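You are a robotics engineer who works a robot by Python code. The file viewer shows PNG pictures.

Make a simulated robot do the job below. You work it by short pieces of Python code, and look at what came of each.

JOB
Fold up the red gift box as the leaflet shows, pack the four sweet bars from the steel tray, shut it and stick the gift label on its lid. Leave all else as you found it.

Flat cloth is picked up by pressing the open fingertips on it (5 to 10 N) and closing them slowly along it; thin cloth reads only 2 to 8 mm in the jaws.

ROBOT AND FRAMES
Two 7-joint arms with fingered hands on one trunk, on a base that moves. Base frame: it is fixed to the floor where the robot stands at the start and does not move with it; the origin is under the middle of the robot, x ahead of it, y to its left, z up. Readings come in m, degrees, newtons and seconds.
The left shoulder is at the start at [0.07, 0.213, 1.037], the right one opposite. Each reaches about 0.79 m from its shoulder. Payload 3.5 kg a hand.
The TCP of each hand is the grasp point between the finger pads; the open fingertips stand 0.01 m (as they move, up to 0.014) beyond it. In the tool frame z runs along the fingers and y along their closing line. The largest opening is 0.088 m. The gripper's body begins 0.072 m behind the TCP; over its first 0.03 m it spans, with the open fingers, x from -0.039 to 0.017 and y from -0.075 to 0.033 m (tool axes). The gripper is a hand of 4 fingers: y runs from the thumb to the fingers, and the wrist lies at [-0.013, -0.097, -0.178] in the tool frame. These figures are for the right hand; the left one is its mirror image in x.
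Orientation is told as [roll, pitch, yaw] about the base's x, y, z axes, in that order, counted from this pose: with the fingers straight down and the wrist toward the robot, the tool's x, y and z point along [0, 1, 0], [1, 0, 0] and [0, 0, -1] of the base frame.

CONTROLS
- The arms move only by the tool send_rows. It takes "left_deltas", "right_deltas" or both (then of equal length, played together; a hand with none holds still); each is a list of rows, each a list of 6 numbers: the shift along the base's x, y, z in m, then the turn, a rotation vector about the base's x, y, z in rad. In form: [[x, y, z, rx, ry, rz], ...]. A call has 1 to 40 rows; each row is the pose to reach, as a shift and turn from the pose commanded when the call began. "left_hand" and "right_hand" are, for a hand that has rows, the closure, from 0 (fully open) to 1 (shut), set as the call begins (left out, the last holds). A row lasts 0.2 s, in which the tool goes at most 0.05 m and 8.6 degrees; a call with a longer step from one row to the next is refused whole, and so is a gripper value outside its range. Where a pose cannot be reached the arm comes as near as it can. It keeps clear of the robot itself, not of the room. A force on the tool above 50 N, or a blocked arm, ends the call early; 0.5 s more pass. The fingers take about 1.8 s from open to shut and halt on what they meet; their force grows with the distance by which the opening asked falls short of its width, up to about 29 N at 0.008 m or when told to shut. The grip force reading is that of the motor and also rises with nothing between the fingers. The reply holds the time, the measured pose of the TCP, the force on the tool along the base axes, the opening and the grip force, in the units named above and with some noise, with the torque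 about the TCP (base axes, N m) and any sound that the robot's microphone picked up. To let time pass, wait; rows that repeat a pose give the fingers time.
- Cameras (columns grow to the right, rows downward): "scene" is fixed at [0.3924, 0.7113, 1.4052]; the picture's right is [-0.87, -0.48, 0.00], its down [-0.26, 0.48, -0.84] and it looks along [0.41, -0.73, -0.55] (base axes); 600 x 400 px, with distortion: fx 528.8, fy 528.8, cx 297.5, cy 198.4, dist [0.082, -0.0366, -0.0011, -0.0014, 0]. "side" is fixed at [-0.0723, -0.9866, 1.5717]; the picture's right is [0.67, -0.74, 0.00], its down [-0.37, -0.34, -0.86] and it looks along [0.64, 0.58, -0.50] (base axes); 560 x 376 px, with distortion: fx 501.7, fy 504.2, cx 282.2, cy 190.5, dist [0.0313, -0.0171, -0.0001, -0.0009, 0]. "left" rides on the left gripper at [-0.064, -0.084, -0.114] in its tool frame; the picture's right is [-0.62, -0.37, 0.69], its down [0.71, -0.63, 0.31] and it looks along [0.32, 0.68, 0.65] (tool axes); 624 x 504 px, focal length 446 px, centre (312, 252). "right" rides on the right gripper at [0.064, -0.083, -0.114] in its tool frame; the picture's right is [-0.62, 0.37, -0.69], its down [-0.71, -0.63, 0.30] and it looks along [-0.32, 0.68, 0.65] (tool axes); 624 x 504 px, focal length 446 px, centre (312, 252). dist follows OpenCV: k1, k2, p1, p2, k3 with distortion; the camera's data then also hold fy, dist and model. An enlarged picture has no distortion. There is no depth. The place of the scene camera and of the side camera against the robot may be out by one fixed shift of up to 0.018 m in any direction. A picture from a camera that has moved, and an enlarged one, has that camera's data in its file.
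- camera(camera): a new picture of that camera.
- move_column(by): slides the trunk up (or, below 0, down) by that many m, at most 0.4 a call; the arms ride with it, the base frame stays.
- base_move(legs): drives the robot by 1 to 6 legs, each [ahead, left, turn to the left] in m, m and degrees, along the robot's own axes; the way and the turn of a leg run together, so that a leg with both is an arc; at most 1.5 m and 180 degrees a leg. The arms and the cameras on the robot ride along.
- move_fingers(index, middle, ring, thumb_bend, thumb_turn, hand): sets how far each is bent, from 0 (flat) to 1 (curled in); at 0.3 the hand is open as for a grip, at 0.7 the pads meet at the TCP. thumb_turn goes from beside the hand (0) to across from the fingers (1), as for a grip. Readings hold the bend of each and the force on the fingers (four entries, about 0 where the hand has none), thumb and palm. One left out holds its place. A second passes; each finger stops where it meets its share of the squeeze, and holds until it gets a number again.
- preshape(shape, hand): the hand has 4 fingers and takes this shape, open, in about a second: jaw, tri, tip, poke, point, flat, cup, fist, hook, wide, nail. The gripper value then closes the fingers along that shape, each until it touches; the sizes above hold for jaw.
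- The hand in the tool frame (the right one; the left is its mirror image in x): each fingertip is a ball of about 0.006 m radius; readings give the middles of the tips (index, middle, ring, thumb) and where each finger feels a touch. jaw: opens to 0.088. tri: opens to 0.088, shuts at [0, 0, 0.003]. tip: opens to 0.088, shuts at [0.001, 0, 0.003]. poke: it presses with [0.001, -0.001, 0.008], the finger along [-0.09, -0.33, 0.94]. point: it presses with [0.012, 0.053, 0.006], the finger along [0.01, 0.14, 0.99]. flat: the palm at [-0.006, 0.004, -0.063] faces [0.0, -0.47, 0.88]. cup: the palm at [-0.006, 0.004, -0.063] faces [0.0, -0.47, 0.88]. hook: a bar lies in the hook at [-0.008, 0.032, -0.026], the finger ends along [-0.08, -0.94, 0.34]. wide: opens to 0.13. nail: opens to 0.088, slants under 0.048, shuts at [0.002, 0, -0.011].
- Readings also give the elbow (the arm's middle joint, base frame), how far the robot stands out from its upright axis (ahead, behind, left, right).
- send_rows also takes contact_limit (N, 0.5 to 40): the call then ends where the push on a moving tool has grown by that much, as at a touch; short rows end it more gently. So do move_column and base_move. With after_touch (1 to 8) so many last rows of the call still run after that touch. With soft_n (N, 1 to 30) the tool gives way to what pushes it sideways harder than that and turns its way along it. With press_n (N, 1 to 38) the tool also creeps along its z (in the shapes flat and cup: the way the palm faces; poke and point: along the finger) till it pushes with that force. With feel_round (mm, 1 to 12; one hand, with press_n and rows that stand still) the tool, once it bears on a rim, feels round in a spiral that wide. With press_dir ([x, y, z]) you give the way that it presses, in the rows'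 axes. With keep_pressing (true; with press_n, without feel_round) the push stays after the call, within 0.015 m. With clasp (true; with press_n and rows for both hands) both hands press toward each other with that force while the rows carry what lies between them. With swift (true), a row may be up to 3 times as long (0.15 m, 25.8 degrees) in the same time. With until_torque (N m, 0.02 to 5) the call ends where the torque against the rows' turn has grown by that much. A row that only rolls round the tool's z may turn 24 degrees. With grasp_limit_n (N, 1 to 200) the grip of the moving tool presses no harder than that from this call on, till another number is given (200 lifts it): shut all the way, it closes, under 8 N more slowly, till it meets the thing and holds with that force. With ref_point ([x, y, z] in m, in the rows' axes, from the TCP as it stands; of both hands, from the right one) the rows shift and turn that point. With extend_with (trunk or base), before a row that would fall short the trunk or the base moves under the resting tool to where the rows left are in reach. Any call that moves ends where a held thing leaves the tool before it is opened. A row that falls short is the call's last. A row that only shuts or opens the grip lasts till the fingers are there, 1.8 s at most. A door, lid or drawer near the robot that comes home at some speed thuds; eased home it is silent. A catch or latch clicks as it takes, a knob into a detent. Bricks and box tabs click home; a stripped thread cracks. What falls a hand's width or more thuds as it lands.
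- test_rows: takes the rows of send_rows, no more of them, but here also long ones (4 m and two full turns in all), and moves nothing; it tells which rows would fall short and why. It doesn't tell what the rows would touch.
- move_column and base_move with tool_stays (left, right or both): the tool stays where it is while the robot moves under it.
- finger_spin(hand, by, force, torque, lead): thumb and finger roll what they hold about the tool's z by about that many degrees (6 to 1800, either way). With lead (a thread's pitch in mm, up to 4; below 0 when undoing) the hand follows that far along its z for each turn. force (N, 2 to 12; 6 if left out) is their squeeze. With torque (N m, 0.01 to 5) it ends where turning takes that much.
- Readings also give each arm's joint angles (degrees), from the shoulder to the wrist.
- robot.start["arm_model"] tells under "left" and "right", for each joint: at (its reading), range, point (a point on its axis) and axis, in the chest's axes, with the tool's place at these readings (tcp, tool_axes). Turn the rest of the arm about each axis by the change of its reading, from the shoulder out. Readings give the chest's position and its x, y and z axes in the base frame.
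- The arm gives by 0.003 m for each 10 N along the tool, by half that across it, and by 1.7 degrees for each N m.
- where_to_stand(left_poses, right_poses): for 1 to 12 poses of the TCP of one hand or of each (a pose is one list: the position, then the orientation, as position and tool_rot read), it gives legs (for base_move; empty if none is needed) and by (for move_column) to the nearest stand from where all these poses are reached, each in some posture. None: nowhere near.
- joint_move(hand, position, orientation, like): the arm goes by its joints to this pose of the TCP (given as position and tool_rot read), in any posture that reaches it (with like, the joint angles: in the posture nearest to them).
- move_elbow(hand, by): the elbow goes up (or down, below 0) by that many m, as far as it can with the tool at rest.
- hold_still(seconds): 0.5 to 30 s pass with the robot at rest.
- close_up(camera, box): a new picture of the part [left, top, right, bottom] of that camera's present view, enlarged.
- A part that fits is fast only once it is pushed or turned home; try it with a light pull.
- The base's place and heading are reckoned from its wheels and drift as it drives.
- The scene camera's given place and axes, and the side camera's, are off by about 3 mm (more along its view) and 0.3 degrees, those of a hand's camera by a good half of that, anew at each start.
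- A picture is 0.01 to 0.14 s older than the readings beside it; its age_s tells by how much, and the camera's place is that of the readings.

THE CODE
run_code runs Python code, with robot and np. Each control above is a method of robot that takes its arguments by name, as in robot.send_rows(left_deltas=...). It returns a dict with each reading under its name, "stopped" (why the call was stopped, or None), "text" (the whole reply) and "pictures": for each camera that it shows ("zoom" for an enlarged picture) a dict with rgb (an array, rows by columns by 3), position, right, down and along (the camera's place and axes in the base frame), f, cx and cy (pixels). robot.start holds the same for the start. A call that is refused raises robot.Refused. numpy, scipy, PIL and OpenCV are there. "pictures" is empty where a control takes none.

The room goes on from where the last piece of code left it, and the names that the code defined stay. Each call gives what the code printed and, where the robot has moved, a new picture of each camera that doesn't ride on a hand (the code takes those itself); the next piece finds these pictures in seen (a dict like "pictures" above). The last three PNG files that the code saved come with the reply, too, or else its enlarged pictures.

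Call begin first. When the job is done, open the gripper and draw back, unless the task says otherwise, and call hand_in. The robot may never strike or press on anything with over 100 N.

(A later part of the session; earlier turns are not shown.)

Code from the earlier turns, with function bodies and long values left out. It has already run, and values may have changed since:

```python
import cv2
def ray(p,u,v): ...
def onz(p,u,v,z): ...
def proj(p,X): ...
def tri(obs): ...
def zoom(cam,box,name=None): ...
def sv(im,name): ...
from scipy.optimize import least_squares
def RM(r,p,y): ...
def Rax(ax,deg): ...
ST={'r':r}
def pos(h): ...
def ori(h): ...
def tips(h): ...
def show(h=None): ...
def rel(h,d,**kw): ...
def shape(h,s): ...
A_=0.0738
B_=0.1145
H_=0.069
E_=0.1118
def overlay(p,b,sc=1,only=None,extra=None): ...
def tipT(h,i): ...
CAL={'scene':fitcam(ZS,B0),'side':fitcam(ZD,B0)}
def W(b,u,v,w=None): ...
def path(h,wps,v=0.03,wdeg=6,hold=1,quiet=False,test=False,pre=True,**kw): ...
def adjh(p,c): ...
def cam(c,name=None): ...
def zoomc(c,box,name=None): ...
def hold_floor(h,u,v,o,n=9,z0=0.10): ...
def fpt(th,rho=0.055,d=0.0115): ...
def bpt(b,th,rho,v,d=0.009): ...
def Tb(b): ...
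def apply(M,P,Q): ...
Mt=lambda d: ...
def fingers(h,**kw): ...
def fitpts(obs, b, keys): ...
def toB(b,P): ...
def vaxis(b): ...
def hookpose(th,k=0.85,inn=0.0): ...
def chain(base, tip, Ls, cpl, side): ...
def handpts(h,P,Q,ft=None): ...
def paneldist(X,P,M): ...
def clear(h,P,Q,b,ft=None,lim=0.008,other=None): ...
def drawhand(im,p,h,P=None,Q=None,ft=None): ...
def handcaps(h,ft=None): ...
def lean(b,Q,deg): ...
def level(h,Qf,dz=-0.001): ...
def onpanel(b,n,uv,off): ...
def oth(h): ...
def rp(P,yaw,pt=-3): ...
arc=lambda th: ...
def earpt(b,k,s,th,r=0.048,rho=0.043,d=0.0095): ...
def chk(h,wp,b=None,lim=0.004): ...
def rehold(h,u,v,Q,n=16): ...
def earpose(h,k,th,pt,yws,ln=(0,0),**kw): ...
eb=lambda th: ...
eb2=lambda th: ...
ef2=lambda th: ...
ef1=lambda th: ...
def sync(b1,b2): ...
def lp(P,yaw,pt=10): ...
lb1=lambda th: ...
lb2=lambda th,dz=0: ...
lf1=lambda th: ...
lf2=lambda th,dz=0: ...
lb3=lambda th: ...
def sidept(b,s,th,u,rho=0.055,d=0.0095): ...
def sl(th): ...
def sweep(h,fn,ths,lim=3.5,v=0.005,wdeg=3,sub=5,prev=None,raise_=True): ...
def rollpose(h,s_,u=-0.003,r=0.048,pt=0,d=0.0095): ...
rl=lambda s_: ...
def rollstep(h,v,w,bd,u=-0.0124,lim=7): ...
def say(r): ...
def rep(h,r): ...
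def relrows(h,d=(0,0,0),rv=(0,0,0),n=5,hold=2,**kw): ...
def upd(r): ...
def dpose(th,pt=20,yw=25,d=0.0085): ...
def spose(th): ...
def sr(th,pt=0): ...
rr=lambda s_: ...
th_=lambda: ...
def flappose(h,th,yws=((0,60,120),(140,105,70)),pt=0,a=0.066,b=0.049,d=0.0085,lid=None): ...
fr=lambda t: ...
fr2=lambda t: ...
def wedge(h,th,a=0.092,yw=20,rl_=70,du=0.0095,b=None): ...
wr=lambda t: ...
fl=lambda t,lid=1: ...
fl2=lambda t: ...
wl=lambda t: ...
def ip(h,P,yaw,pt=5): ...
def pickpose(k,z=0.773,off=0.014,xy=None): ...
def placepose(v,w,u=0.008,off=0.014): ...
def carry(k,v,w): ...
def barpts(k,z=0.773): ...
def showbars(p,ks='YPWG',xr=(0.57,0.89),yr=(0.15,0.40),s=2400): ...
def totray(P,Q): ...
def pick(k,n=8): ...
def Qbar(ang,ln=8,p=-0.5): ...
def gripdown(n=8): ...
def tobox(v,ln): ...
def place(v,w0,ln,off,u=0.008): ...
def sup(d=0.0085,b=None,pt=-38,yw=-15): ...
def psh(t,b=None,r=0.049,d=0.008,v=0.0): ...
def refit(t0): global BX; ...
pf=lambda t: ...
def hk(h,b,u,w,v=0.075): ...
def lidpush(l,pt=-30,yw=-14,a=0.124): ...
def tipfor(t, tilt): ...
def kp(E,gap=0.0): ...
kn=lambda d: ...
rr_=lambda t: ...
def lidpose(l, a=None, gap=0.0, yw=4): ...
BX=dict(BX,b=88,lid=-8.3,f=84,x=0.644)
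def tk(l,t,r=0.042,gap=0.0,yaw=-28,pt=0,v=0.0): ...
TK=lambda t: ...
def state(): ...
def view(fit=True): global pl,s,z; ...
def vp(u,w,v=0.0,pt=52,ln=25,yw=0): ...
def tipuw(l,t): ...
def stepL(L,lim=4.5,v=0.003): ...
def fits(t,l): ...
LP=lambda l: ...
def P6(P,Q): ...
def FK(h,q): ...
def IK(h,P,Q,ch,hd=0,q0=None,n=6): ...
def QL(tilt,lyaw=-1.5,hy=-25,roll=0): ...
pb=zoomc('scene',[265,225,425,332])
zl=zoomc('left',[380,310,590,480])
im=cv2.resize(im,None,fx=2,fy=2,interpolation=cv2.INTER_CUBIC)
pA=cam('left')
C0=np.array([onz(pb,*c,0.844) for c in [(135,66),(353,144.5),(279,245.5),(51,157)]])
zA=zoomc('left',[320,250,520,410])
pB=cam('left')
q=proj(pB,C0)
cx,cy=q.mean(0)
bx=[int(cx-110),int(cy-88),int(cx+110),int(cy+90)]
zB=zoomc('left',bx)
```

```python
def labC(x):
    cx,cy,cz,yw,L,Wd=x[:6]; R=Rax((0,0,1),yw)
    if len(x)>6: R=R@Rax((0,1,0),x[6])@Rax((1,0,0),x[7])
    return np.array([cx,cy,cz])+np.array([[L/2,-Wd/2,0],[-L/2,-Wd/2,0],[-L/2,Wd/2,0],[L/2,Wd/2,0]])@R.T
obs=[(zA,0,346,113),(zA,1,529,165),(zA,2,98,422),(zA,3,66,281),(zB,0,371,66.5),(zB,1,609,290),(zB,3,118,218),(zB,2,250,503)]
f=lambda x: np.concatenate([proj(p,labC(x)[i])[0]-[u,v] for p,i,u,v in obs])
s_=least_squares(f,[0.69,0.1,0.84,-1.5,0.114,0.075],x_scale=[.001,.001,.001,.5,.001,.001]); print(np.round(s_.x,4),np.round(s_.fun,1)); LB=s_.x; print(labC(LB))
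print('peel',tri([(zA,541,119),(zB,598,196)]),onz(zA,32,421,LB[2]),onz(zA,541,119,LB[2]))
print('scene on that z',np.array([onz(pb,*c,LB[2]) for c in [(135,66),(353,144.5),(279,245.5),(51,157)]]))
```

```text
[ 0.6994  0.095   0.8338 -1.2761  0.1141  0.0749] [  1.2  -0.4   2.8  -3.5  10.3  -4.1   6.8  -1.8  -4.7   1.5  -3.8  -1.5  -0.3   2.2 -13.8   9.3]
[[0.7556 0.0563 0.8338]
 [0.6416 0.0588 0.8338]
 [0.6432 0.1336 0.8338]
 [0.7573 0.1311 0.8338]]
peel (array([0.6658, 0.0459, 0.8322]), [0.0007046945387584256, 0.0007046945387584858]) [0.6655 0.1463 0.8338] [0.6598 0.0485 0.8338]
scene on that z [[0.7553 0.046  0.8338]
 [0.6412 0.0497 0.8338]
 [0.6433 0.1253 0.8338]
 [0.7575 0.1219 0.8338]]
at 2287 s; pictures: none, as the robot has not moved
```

```python
obs=obs[:-1]
s_=least_squares(f,LB,x_scale=[.001,.001,.001,.5,.001,.001]); print(np.round(s_.x,4),np.round(s_.fun,1)); LB=s_.x; LCn=labC(LB); print(LCn)
for px in [(452,129),(484,115),(50,362)]:
    o,d=ray(zl,*px); print(px,[np.round(o+d*(xx-o[0])/d[0],4) for xx in (0.642,0.663)])
EM=(LCn[1]+LCn[2])/2; print('edge mid',EM)
LY=LB[3]
wp=[(np.array([0.585,0.105,0.885]),QL(40,LY,-15)),(np.array([0.595,EM[1]+0.001,0.85]),QL(14,LY,-15))]
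path('left',wp,v=0.012,wdeg=4,contact_limit=3)
r=upd(robot.send_rows(left_deltas=[[0]*6]*3,left_hand=0.66)); show('left')
print([np.round(tipT('left',i),4) for i in range(4)]); print(tips('left'))
```

```text
[ 0.6991  0.0955  0.834  -1.7211  0.1148  0.076 ] [ 2.6 -2.1  1.9 -2.5  0.6  0.9  3.6 -1.2 -3.2  0.4 -3.4  1.8 -3.3  2.5]
[[0.7553 0.0558 0.834 ]
 [0.6406 0.0593 0.834 ]
 [0.6429 0.1353 0.834 ]
 [0.7576 0.1318 0.834 ]]
(452, 129) [array([0.642 , 0.0601, 0.8351]), array([0.663 , 0.0542, 0.8347])]
(484, 115) [array([0.642 , 0.0549, 0.8345]), array([0.663 , 0.0485, 0.8341])]
(50, 362) [array([0.642 , 0.1301, 0.8361]), array([0.663 , 0.1309, 0.8358])]
edge mid [0.6417 0.0973 0.834 ]
left p [0.5983, 0.0981, 0.8496] rot [-14.6, -75.8, -2.6] F [0.1, 1.2, -0.8] w 0.085 ff [0.0, 0.0, 0.0, 0.0, 0.1, 0.0] q [40, 66, 76, 99, -83, -6, -112]
left joints allow a turn about the tool's z of: [80.0, -110.0]
left p [0.5984, 0.0983, 0.8499] rot [-14.6, -75.7, -2.6] F [-0.7, 0.3, 0.2] w 0.0289 ff [0.1, 0.0, 0.1, 0.1, 0.0, 0.0] q [40, 66, 76, 99, -83, -6, -112]
left joints allow a turn about the tool's z of: [80.0, -110.0]
[array([-0.007 ,  0.0196,  0.0037]), array([0.0069, 0.0203, 0.0026]), array([ 0.0207, -0.0058, -0.0461]), array([ 0.0002, -0.0213,  0.0016])]
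[[0.6046 0.0903 0.8684]
 [0.6078 0.1039 0.8685]
 [0.5603 0.1317 0.854 ]
 [0.5947 0.0983 0.8289]]
at 2294 s; pictures: scene, side
```

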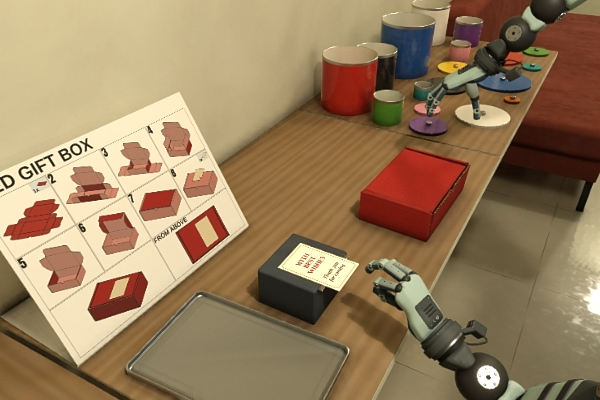

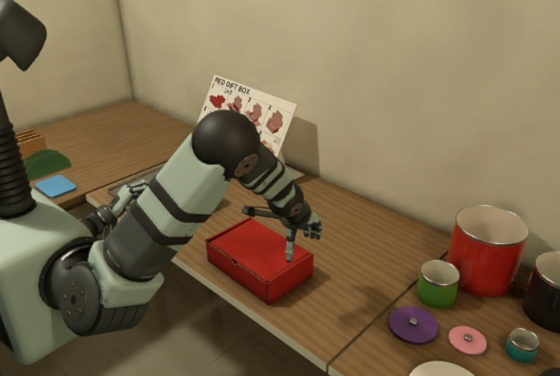

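```python
r=upd(robot.move_elbow(hand='left',by=-0.04)); show('left'); print(r['left_elbow'])
path('left',[(np.array([0.622,EM[1],0.8358]),QL(13,-1.5,-15))],v=0.005,contact_limit=3)
pl=cam('left'); pb2=zoomc('scene',[300,235,400,302]); 
im=overlay(pl,BX,only=['x'],extra=np.r_[LCn,tips('left')])
sv(im,'a.png'); sv(pb2['rgb'],'b.png'); print(tips('left'),pl['position'])
```

```text
left p [0.5982, 0.0983, 0.8501] rot [-14.3, -75.6, -2.8] F [-0.5, 0.7, -0.4] w 0.0294 ff [0.0, 0.1, 0.0, 0.0, 0.0, 0.0] q [3, 63, 128, 103, -61, -16, -119]
[0.1954, 0.2616, 0.9236]
left p [0.6196, 0.0975, 0.8353] rot [-15.8, -77.3, -0.8] F [0.5, 0.3, 0.5] w 0.0294 ff [0.1, 0.0, 0.1, 0.0, 0.0, 0.1] q [10, 58, 122, 94, -63, -18, -116]
left joints allow a turn about the tool's z of: [70.0, -110.0]
[[0.6254 0.0897 0.8541]
 [0.6284 0.1033 0.8541]
 [0.581  0.1305 0.8382]
 [0.6165 0.0973 0.8142]] [0.475  0.0637 0.779 ]
at 2300 s; pictures: scene, side, a.png, b.png
```

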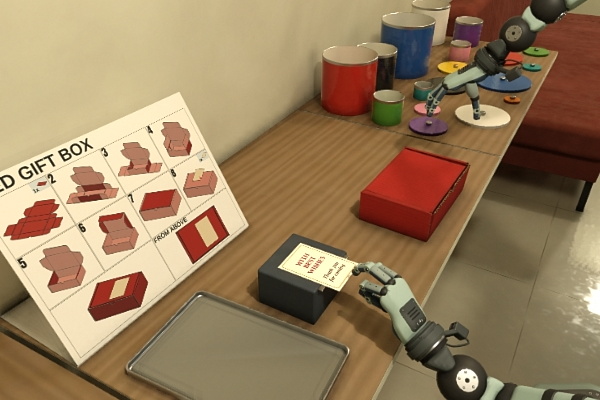

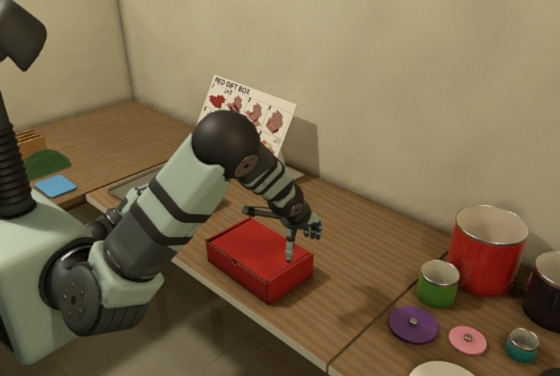

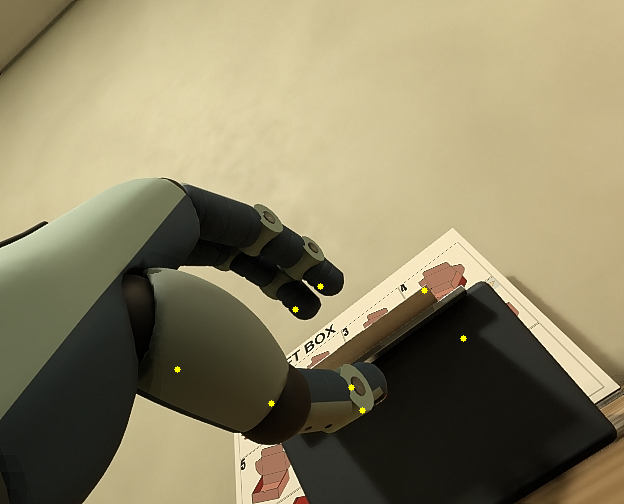

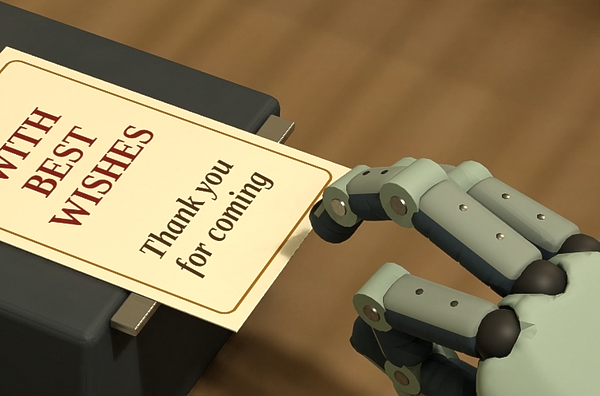

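```python
raw=zoom('left',[270,240,470,400]); cor=adjh(raw,CAL['left'])
im=np.ascontiguousarray(raw['rgb']).copy()
for p_,col in ((raw,(0,255,0)),(cor,(255,255,0))):
    for X in tips('left')[[0,1,3]]:
        q=proj(p_,X)[0]; rr=0.006*p_['f']/((X-p_['position'])@p_['along']); cv2.circle(im,(int(q[0]),int(q[1])),int(rr),col,1)
    q=proj(p_,LCn[1])[0]; cv2.circle(im,(int(q[0]),int(q[1])),3,col,-1)
sv(im,'a.png')
```

```text
at 2302 s; pictures: a.png
```

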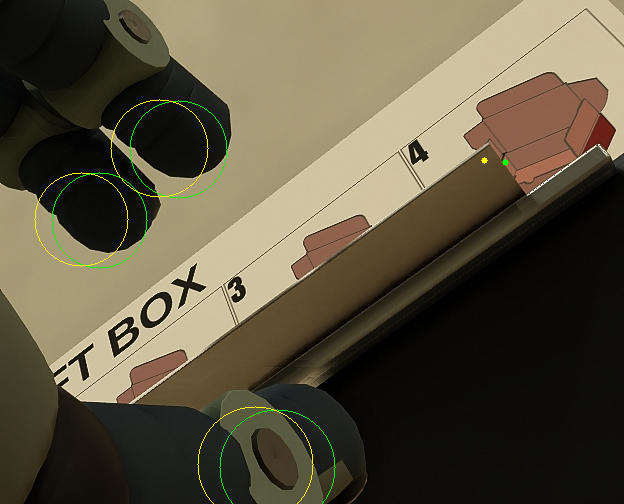

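```python
r=path('left',[(np.array([0.6485,EM[1],0.8362]),QL(13,-1.5,-15))],v=0.003,contact_limit=2.5,hold=3)
print(tips('left'))
raw=zoom('left',[220,230,480,440]); pb2=zoomc('scene',[300,235,400,302]); sv(raw['rgb'],'a.png'); sv(pb2['rgb'],'b.png')
```

```text
left p [0.6481, 0.0969, 0.8355] rot [-15.2, -76.9, -1.2] F [-0.2, 0.2, 0.7] w 0.0294 ff [0.0, 0.0, 0.0, 0.1, 0.0, 0.0] q [15, 56, 122, 90, -59, -17, -115]
left joints allow a turn about the tool's z of: [80.0, -110.0]
[[0.6541 0.089  0.8542]
 [0.657  0.1027 0.8543]
 [0.6094 0.1298 0.8387]
 [0.6448 0.0967 0.8144]]
at 2307 s; pictures: scene, side, a.png, b.png
```

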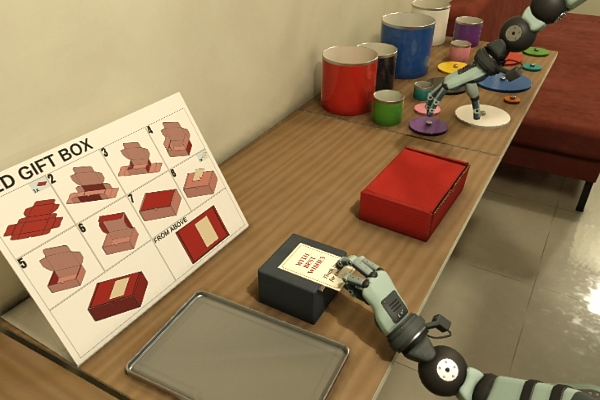

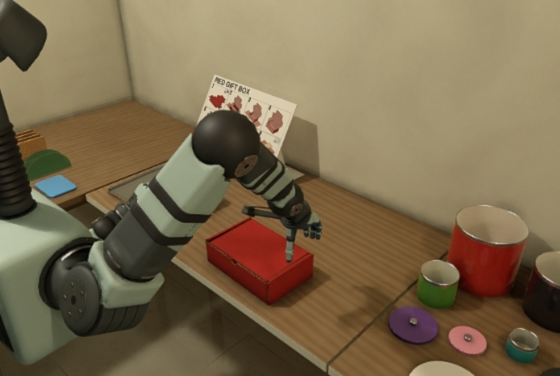

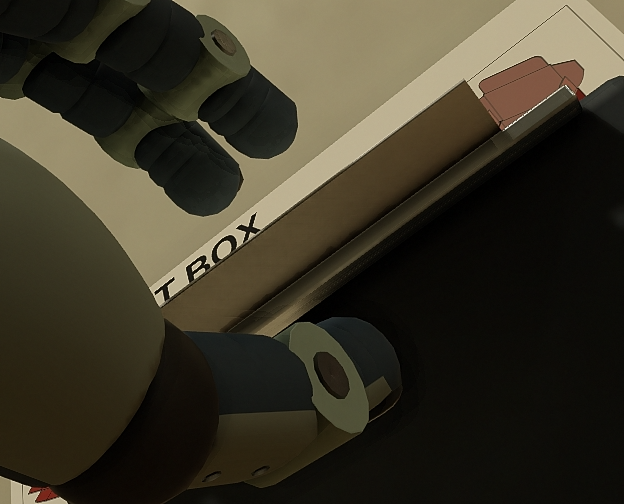

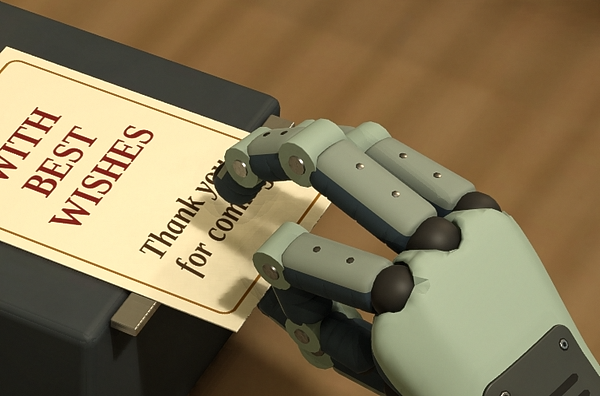

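```python
r=upd(robot.send_rows(left_deltas=[[0]*6]*3,left_hand=0.85,grasp_limit_n=7)); show('left'); print(tips('left'))
r=upd(robot.send_rows(left_deltas=[[0]*6]*8,left_hand=1.0,grasp_limit_n=7)); show('left'); print(tips('left'))
raw=zoom('left',[220,230,480,440]); pb2=zoomc('scene',[265,225,400,315]); sv(raw['rgb'],'a.png'); sv(pb2['rgb'],'b.png')
```

```text
left p [0.6481, 0.0968, 0.8356] rot [-15.0, -77.1, -1.3] F [-0.1, 0.0, 0.2] w 0.0154 ff [0.0, 0.0, 0.1, 0.0, 0.0, 0.0] q [15, 56, 122, 90, -59, -17, -115]
left joints allow a turn about the tool's z of: [80.0, -110.0]
[[0.6507 0.0896 0.8465]
 [0.6561 0.1026 0.8458]
 [0.6084 0.13   0.8385]
 [0.6474 0.0965 0.8231]]
left p [0.6481, 0.0968, 0.8357] rot [-15.0, -77.2, -1.3] F [0.3, -0.8, 0.2] w 0.0 ff [2.7, 3.4, 0.0, 0.1, 5.5, 0.0] q [15, 56, 122, 90, -59, -17, -115]
left joints allow a turn about the tool's z of: [80.0, -110.0]
[[0.6503 0.0891 0.8393]
 [0.6544 0.1028 0.8401]
 [0.6017 0.1324 0.8414]
 [0.6489 0.0963 0.8306]]
at 2313 s; pictures: scene, side, a.png, b.png
```

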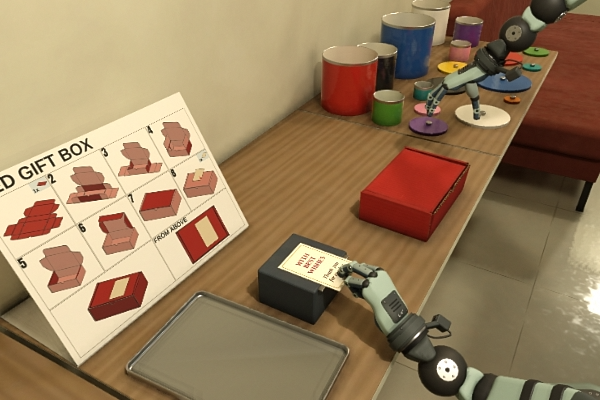

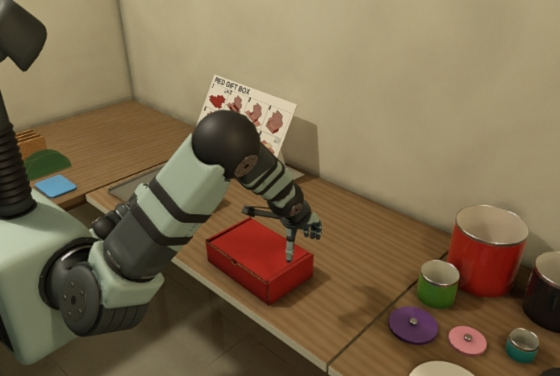

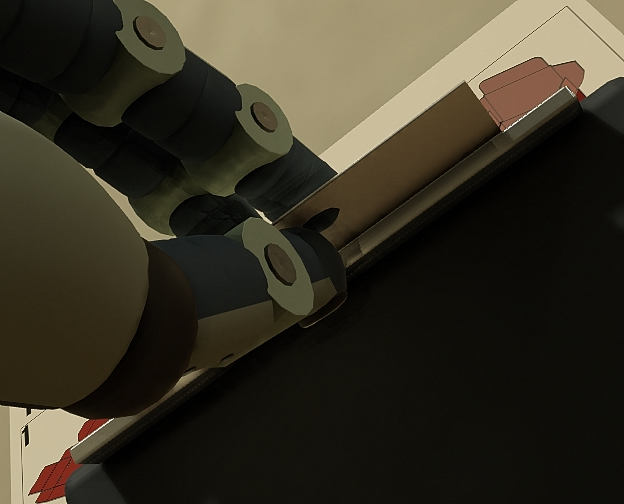

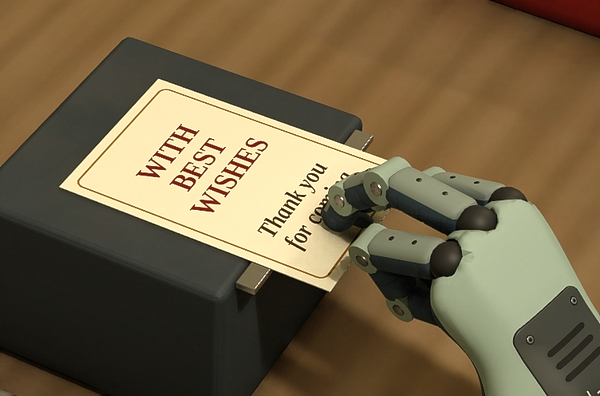

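```python
for i in range(4):
    r=rel('left',[-0.0005,0,0.003],v=0.0015,quiet=True,pre=False,hold=3,contact_limit=6); print(r['left_position'],r['left_ft_force'],r['left_finger forces'],r['stopped'])
    if r['stopped']: break
raw=zoom('left',[220,230,520,470]); pb2=zoomc('scene',[265,225,400,315]); sv(raw['rgb'],'a.png'); sv(pb2['rgb'],'b.png'); print(tips('left'))
```

```text
[0.6478, 0.0964, 0.8404] [0.2, 0.0, 0.7] [2.6, 3.2, 0.0, 0.0, 5.5, 0.1] None
[0.647, 0.0957, 0.8418] [0.0, -0.2, 0.4] [2.5, 3.1, 0.1, 0.0, 5.5, 0.0] None
[0.6468, 0.0968, 0.8455] [-0.4, 0.1, 0.3] [2.5, 3.2, 0.1, 0.0, 5.6, 0.0] None
[0.6467, 0.0966, 0.8491] [-0.1, -0.3, 0.0] [2.6, 3.0, 0.0, 0.1, 5.5, 0.1] None
[[0.649  0.0889 0.8527]
 [0.6536 0.1024 0.8521]
 [0.5997 0.1316 0.8556]
 [0.6475 0.0961 0.844 ]]
at 2321 s; pictures: scene, side, a.png, b.png
```

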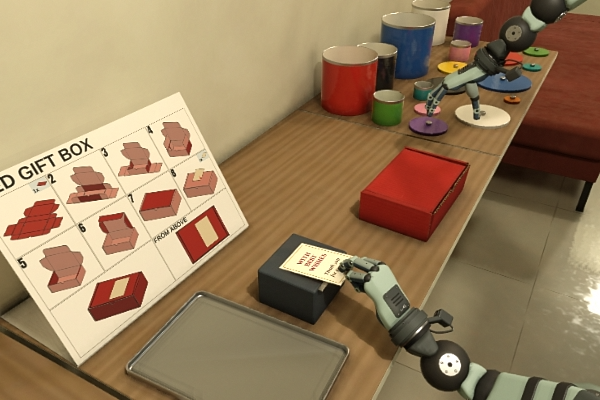

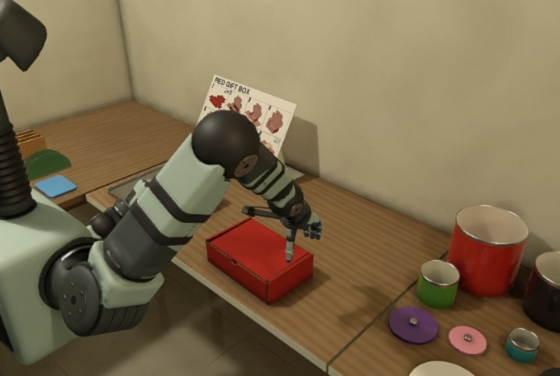

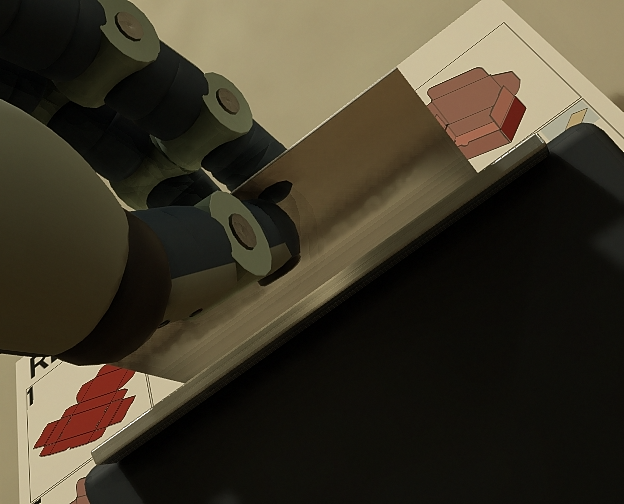

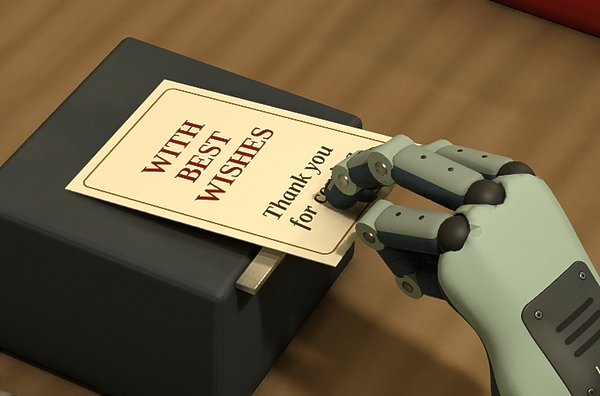

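```python
r=rel('left',[-0.003,0,0.015],v=0.003,pre=False,hold=2,contact_limit=6)
pb2=zoomc('scene',[265,215,400,305]); sv(pb2['rgb'],'c.png')
r=rel('left',[-0.003,0,0.02],v=0.003,pre=False,hold=3,contact_limit=6)
pl=cam('left'); pb2=zoomc('scene',[265,205,400,295]); sv(pl['rgb'],'a.png'); sv(pb2['rgb'],'b.png'); print(tips('left'))
```

```text
left p [0.643, 0.0967, 0.8622] rot [-15.2, -77.0, -1.2] F [-0.5, 0.2, -0.2] w 0.0 ff [2.5, 3.1, 0.0, 0.0, 5.7, 0.2] q [16, 60, 121, 96, -59, -13, -116]
left joints allow a turn about the tool's z of: [70.0, -110.0]
left p [0.6403, 0.0969, 0.8834] rot [-14.8, -76.9, -1.5] F [0.3, 0.2, 0.5] w 0.0 ff [2.7, 3.1, 0.1, 0.1, 5.8, 0.0] q [15, 64, 123, 101, -58, -10, -118]
left joints allow a turn about the tool's z of: [70.0, -110.0]
[[0.6421 0.0895 0.8885]
 [0.646  0.1028 0.8866]
 [0.5934 0.1319 0.8902]
 [0.6411 0.0964 0.8783]]
at 2328 s; pictures: scene, side, c.png, a.png, b.png
```

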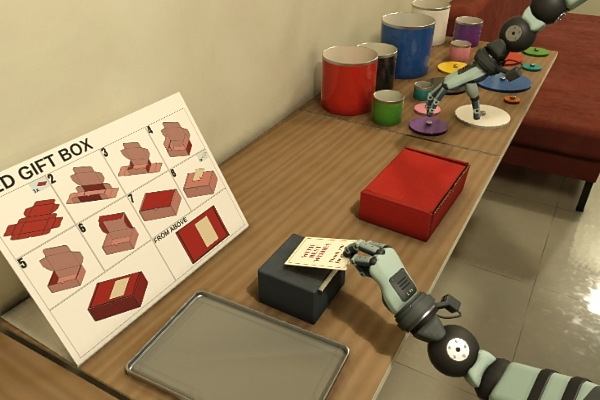

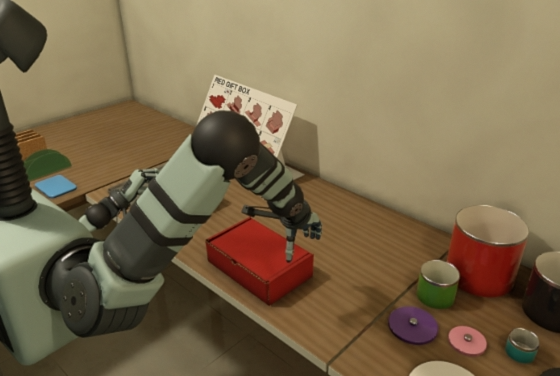

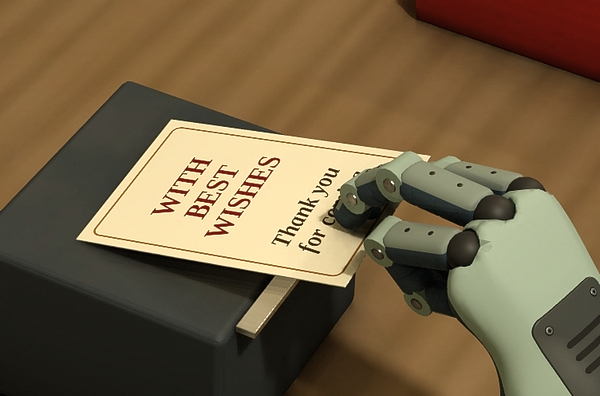

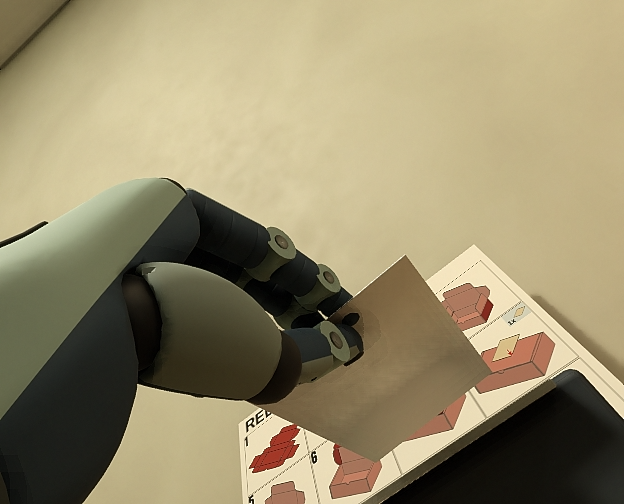

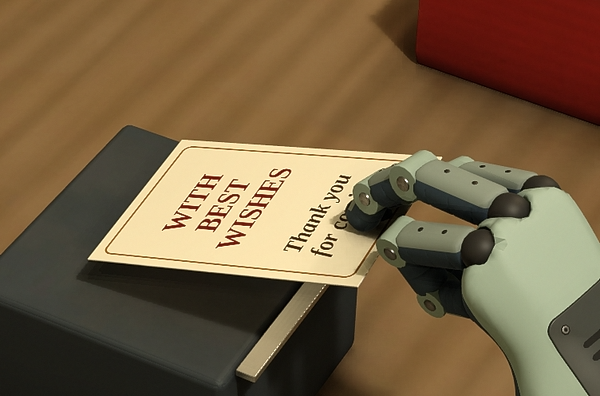

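```python
def labP(x): return labC([x[0],x[1],x[2],x[3],0.114,0.0755,x[4],x[5]])
def fitlab(obs,x0):
    f=lambda x: np.concatenate([proj(p,labP(x)[i])[0]-[u,v] for p,i,u,v in obs])
    s_=least_squares(f,x0,x_scale=[.001,.001,.001,.5,.5,.5]); print(np.round(s_.x,4),np.round(s_.fun,1)); return s_.x
xs=fitlab([(pb2,0,179,140),(pb2,1,442,157),(pb2,2,359,287),(pb2,3,87,260)],[0.69,0.09,0.87,-1.5,15,0])
xh=fitlab([(pl,0,492,372),(pl,1,406,255),(pl,3,375,462),(pl,2,258,404)],xs)
print(labP(xs),labP(xh))
zl=zoomc('left',[230,230,520,480]); sv(zl['rgb'],'a.png')
```

```text
[ 0.6885  0.089   0.8687 -0.3944 16.6023 -3.6102] [ 0.3  0.1 -0.3 -0.1  0.3  0.1 -0.3 -0.1]
[ 0.6989  0.0962  0.8693  0.1478 16.1271 -7.4633] [-5.  -2.8  3.4  3.2  6.6  2.3 -4.5 -3. ]
[[0.7435 0.0509 0.8546]
 [0.6343 0.0517 0.8872]
 [0.6335 0.1271 0.8827]
 [0.7427 0.1263 0.8501]] [[0.7551 0.0589 0.8582]
 [0.6456 0.0586 0.8898]
 [0.6427 0.1335 0.8804]
 [0.7522 0.1338 0.8487]]
at 2330 s; pictures: a.png
```

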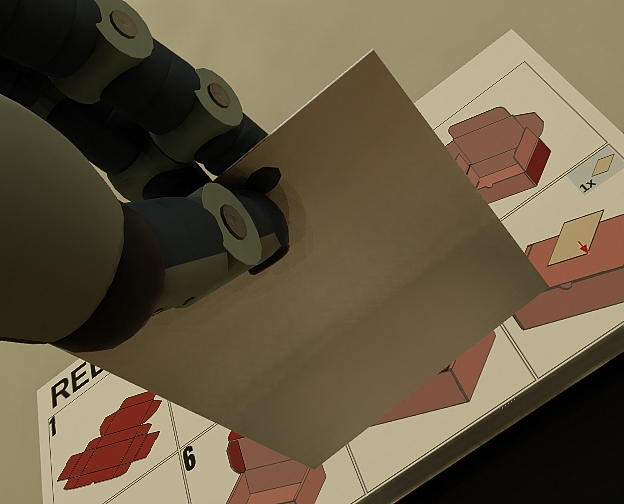

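```python
SO=np.array([0.0004,0.009,0])
LT_=(labP(xs)+SO-pos('left'))@ori('left'); print(LT_)   # label corners in tool frame
ch0=np.array(ST['r']['chest position']); print(ch0)
for dx,dy in [(0,-0.15),(0,-0.22),(0,-0.28),(-0.04,-0.22),(0.04,-0.28)]:
    ch=ch0+[dx,dy,0]
    print(dx,dy,IK('left',W(BX,-0.046,-0.0195,0.10),QL(13,-4,-15,3.6),ch,q0=ST['r']['left_joint angles'],n=1),IK('left',W(BX,-0.10,-0.0195,0.10),QL(13,-4,-15,3.6),ch,q0=ST['r']['left_joint angles'],n=1)[:2])
    print('     ',IK('right',W(BX,0.052,-0.0195,0.08),RM(0,-15,45),ch,q0=ST['r']['right_joint angles'],n=1),IK('right',W(BX,-0.045,-0.0195,0.08),RM(0,-15,45),ch,q0=ST['r']['right_joint angles'],n=1)[:2])
for c in handcaps('left',None): 
    if c[0] in('thumb','thumbtip','thenar','ring','ringtip'): print(c[0],np.round(ori('left')@c[1],3),np.round(ori('left')@c[2],3),c[3])
```

```text
[[-0.0054 -0.0043  0.1135]
 [-0.0365  0.0027  0.0041]
 [ 0.0359 -0.0024 -0.0168]
 [ 0.067  -0.0094  0.0926]]
[ 0.1057 -0.205   1.0737]
0 -0.15 ([23, 37, 101, 111, -64, -2, -156], 16, 0.0, [0.28, 0.01, 0.84]) ([14, 40, 102, 120, -65, -7, -164], 7)
      ([100, 15, 64, 84, 20, 11, -65], 37, 0.0, [0.46, -0.62, 1.11]) ([105, 18, 62, 109, 23, 28, -55], 35)
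0 -0.22 ([21, 49, 105, 113, -63, -6, -146], 21, 0.0, [0.26, -0.01, 0.88]) ([10, 52, 107, 122, -64, -11, -153], 18)
      ([91, 5, 79, 73, 31, 15, -72], 28, 0.0, [0.47, -0.63, 1.07]) ([95, 8, 76, 98, 35, 31, -57], 31)
0 -0.28 ([18, 58, 108, 111, -64, -9, -136], 20, 0.0, [0.24, -0.04, 0.9]) ([6, 61, 112, 120, -66, -14, -142], 17)
      ([85, -7, 89, 58, 35, 18, -81], 16, 0.0, [0.46, -0.63, 1.05]) ([87, -2, 86, 85, 41, 34, -63], 21)
-0.04 -0.22 ([28, 46, 102, 105, -62, -3, -140], 22, 0.0, [0.24, -0.02, 0.88]) ([18, 50, 105, 115, -63, -7, -148], 20)
      ([89, 0, 81, 57, 31, 7, -79], 23, 0.0, [0.43, -0.61, 1.06]) ([96, 7, 74, 88, 31, 24, -61], 29)
0.04 -0.28 ([9, 60, 111, 118, -65, -12, -141], 18, 0.0, [0.25, -0.03, 0.91]) ([-4, 63, 115, 125, -68, -19, -146], 16)
      ([87, -3, 85, 72, 36, 24, -72], 20, 0.0, [0.51, -0.65, 1.06]) ([88, -2, 85, 94, 45, 39, -55], 21)
ring [-0.037  0.039  0.033] [-0.02   0.028  0.006] 0.0075
ring [-0.02   0.028  0.006] [-0.036  0.03  -0.003] 0.0072
ringtip [-0.036  0.03  -0.003] [-0.047  0.035  0.007] 0.0062
thenar [-0.08   0.019 -0.01 ] [-0.045  0.011 -0.008] 0.012
thumb [-0.045  0.011 -0.008] [-0.02   0.004 -0.006] 0.009
thumbtip [-0.02   0.004 -0.006] [ 0.001 -0.001 -0.005] 0.007
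at 2330 s; pictures: none, as the robot has not moved
```

```python
path('left',[(pos('left')+[-0.03,-0.04,0.025],QL(13,-1.5,-15,3.6))],v=0.008,contact_limit=4)
r=upd(robot.base_move(legs=[[0,-0.22,0]])); show()
print([l for l in ST['r']['text'].split('\n') if 'chest p' in l or 'robot x' in l])
z=zoomc('scene',[330,130,510,260]); sv(z['rgb'],'a.png'); pl=cam('left'); sv(pl['rgb'],'b.png')
```

```text
left p [0.6103, 0.0567, 0.9088] rot [0.2, -76.1, -16.6] F [-0.4, 0.6, -0.6] w 0.0 ff [2.8, 3.3, 0.1, 0.1, 6.1, 0.1] q [15, 68, 120, 116, -59, -5, -130]
left joints allow a turn about the tool's z of: [70.0, -90.0]
left p [0.6102, -0.1611, 0.9099] rot [0.4, -76.2, -16.6] F [0.2, 0.4, 0.2] w 0.0 ff [2.9, 3.1, 0.0, 0.0, 6.0, 0.0] q [15, 68, 120, 116, -59, -5, -129]
right p [0.6206, -0.6366, 0.9196] rot [0.2, 0.4, 14.8] F [0.4, -0.4, 1.0] w 0.0788 ff [0.0, 0.1, 0.0, 0.0, 0.0, 0.0] q [152, 23, 10, 116, 10, -1, -28]
['robot x, y, heading: [0.1027, -0.4164, 0.1]', 'chest position: [0.106, -0.4217, 1.0739]']
at 2337 s; pictures: scene, side, a.png, b.png
```

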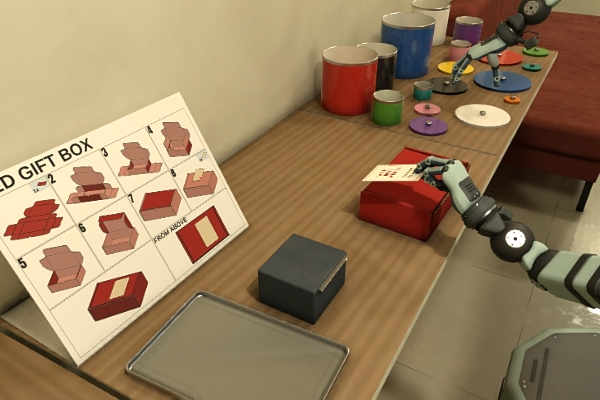

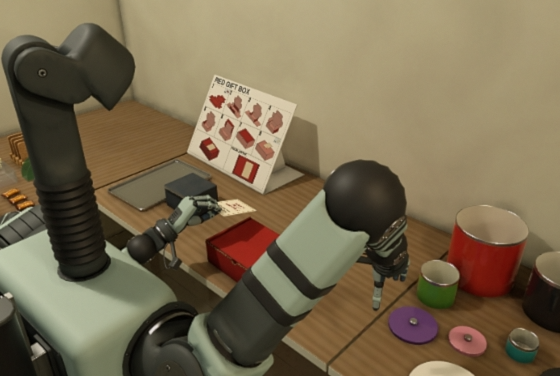

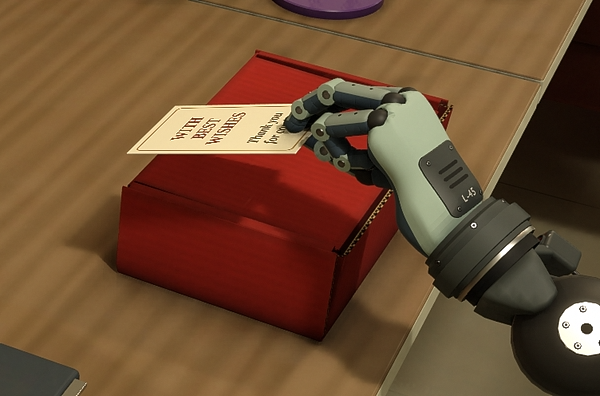

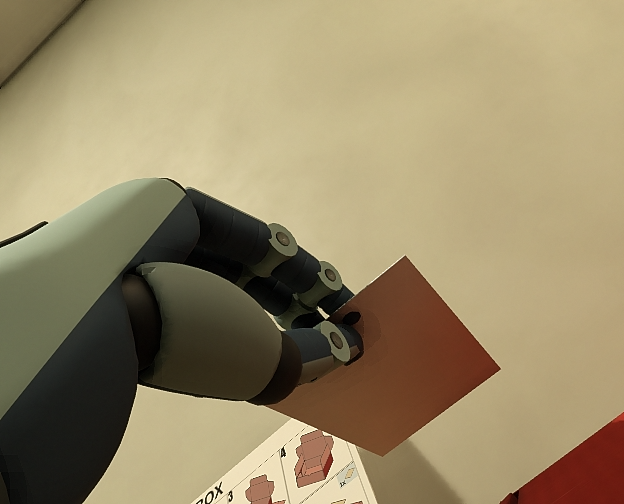

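```python
ch=np.array(ST['r']['chest position'])
for yw in (60,75,90):
    print(yw,IK('right',W(BX,0.052,-0.0195,0.08),RM(0,-12,yw),ch,q0=ST['r']['right_joint angles'],n=1),IK('right',W(BX,-0.045,-0.0195,0.08),RM(0,-12,yw),ch,q0=ST['r']['right_joint angles'],n=1))
shape('right','poke'); print([np.round(tipT('right',i),4) for i in range(4)])
wp=[(np.array([0.66,-0.50,0.94]),RM(0,-8,45)),(W(BX,0.04,-0.075,0.16),RM(0,-10,72))]
path('right',wp,v=0.025,contact_limit=4)
pr=cam('right'); BX.update(lid=93,t=88,f=87,b=89)
sv(overlay(pr,BX,only=['lid','f','oL','oR','sL','sR']),'a.png')
```

```text
60 ([92, 4, 77, 64, 30, -4, -84], 26, 0.0, [0.47, -0.63, 1.08]) ([97, 10, 73, 93, 28, 13, -70], 33, 0.0, [0.47, -0.66, 1.1])
75 ([93, 0, 70, 52, 25, -26, -93], 22, 0.0, [0.47, -0.61, 1.08]) ([95, 11, 74, 86, 26, -4, -85], 33, 0.0, [0.47, -0.66, 1.09])
90 ([93, -9, 52, 34, 5, -51, -86], 13, 0.0, [0.46, -0.56, 1.07]) ([96, 8, 70, 76, 23, -23, -96], 30, 0.0, [0.47, -0.65, 1.1])
[array([0.0023, 0.0053, 0.0045]), array([-0.0086, -0.0029, -0.035 ]), array([-0.0214, -0.007 , -0.042 ]), array([ 0.0092,  0.0011, -0.0322])]
right p [0.68, -0.3418, 0.9199] rot [0.1, -10.1, 71.8] F [-0.3, 0.2, -0.1] w 0.0 ff [0.1, 0.1, 0.1, 0.0, 0.0, 0.1] q [122, 1, 31, 74, -16, -26, -51]
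right joints allow a turn about the tool's z of: [80.0, -50.0]
at 2353 s; pictures: scene, side, a.png
```

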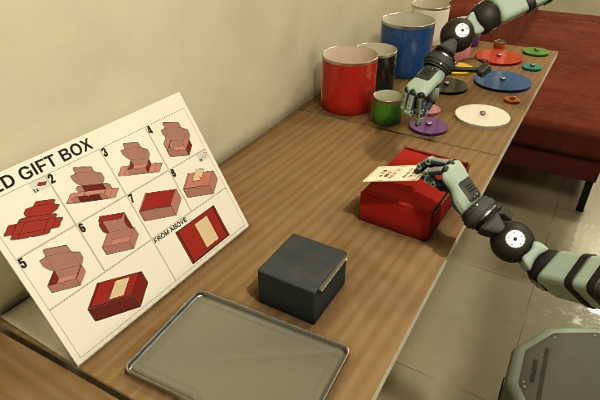

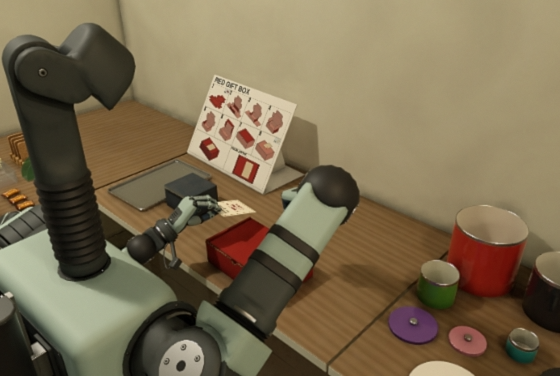

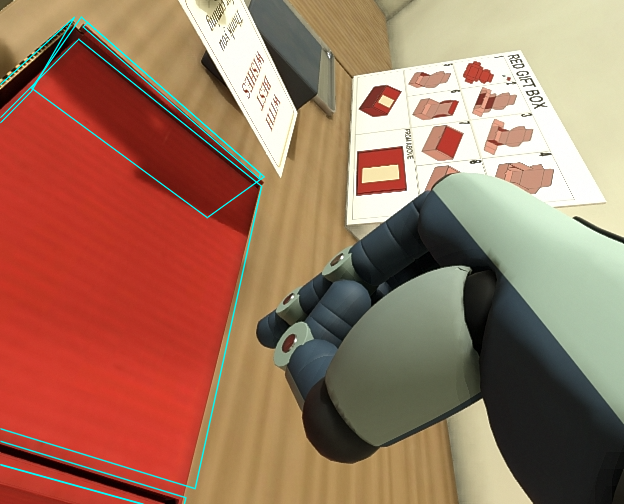

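```python
pr0=pr
path('right',[(W(BX,0.0,-0.14,0.17),RM(0,6,80))],v=0.02,contact_limit=4)
pr=cam('right')
sv(overlay(pr,BX,only=['x'],sc=1.8),'a.png')
```

```text
right p [0.6359, -0.4065, 0.9301] rot [-0.2, 6.0, 80.0] F [-0.4, -0.9, -0.2] w 0.0 ff [0.1, 0.0, 0.0, 0.1, 0.1, 0.0] q [133, 0, 24, 82, -14, -39, -55]
right joints allow a turn about the tool's z of: [70.0, -50.0]
at 2357 s; pictures: scene, side, a.png
```

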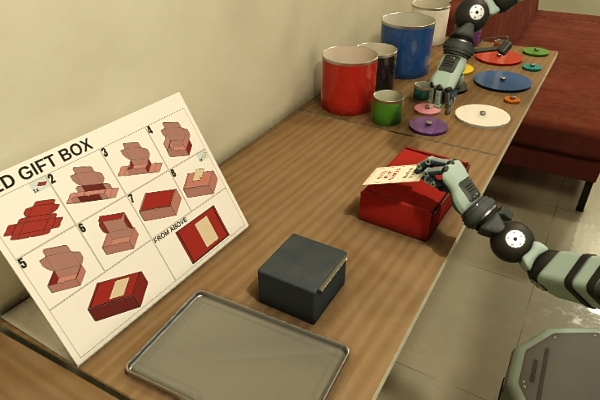

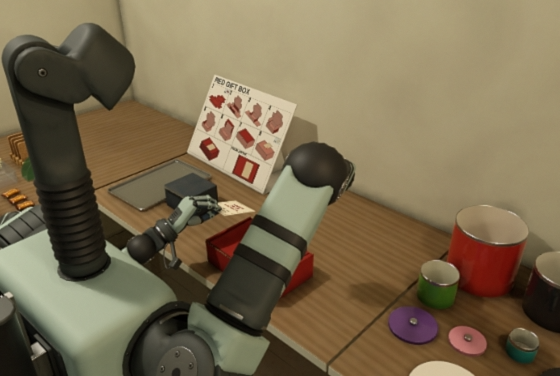

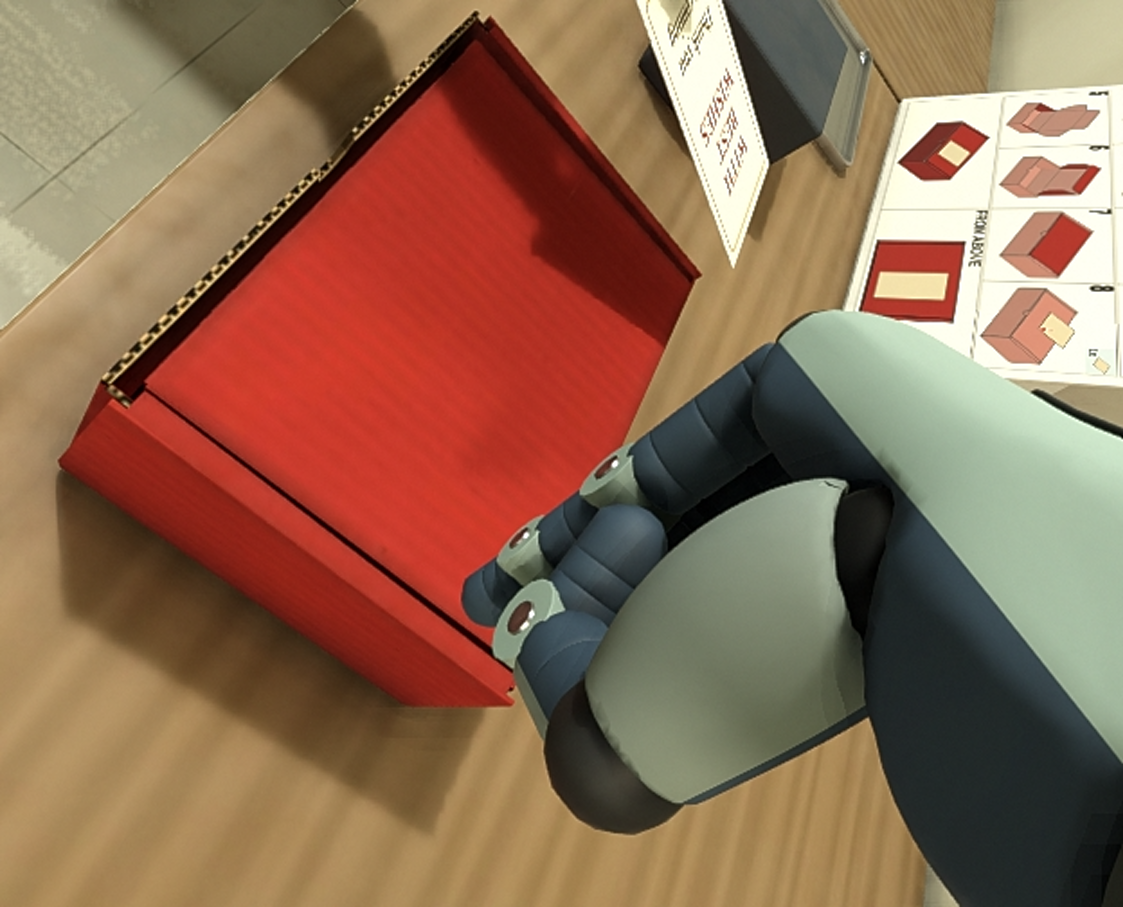

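```python
k=1.8; px=lambda x,y:((x+.5)/k-.5,(y+.5)/k-.5)
v1=B_+.0695
o=[(pr,'oL',(.075,v1),*px(701,276)),(pr,'oL',(-.075,v1),*px(491,18)),(pr,'oR',(.075,-v1),*px(513,704)),(pr,'oR',(-.075,-v1),*px(104,395)),(pr,'oR',(-.075,-B_),*px(59,463)),(pr,'oR',(.075,-B_),*px(402,705)),
   (pr,'f',(-A_-H_+.001,-E_),*px(106,380)),(pr,'f',(-A_-H_+.001,E_),*px(477,15)),(pr0,'oL',(.075,v1),262,183),(pr0,'oL',(-.075,v1),84,23)]
bR=fitpts(o,BX,('x','y','z','yaw','f'))
sv(overlay(pr,bR,only=['lid','f','oL','oR','sL','sR'],sc=1.8),'a.png')
pl=cam('left'); zl=zoomc('left',[240,230,530,480]); sv(zl['rgb'],'b.png')
z=zoomc('scene',[345,135,480,245]); sv(z['rgb'],'c.png')
```

```text
{'x': 0.6422, 'y': -0.2712, 'z': 0.7612, 'yaw': -4.4467, 'f': 86.2264} [ 0.7  1.3 -0.5 -0.9  0.4 -0.7  3.1  0.1 -2.6 -2.9  1.2 -0.3 -1.1  0.6  1.4 -0.1  0.2  2.1 -5.3  0.7]
at 2357 s; pictures: a.png, b.png, c.png
```

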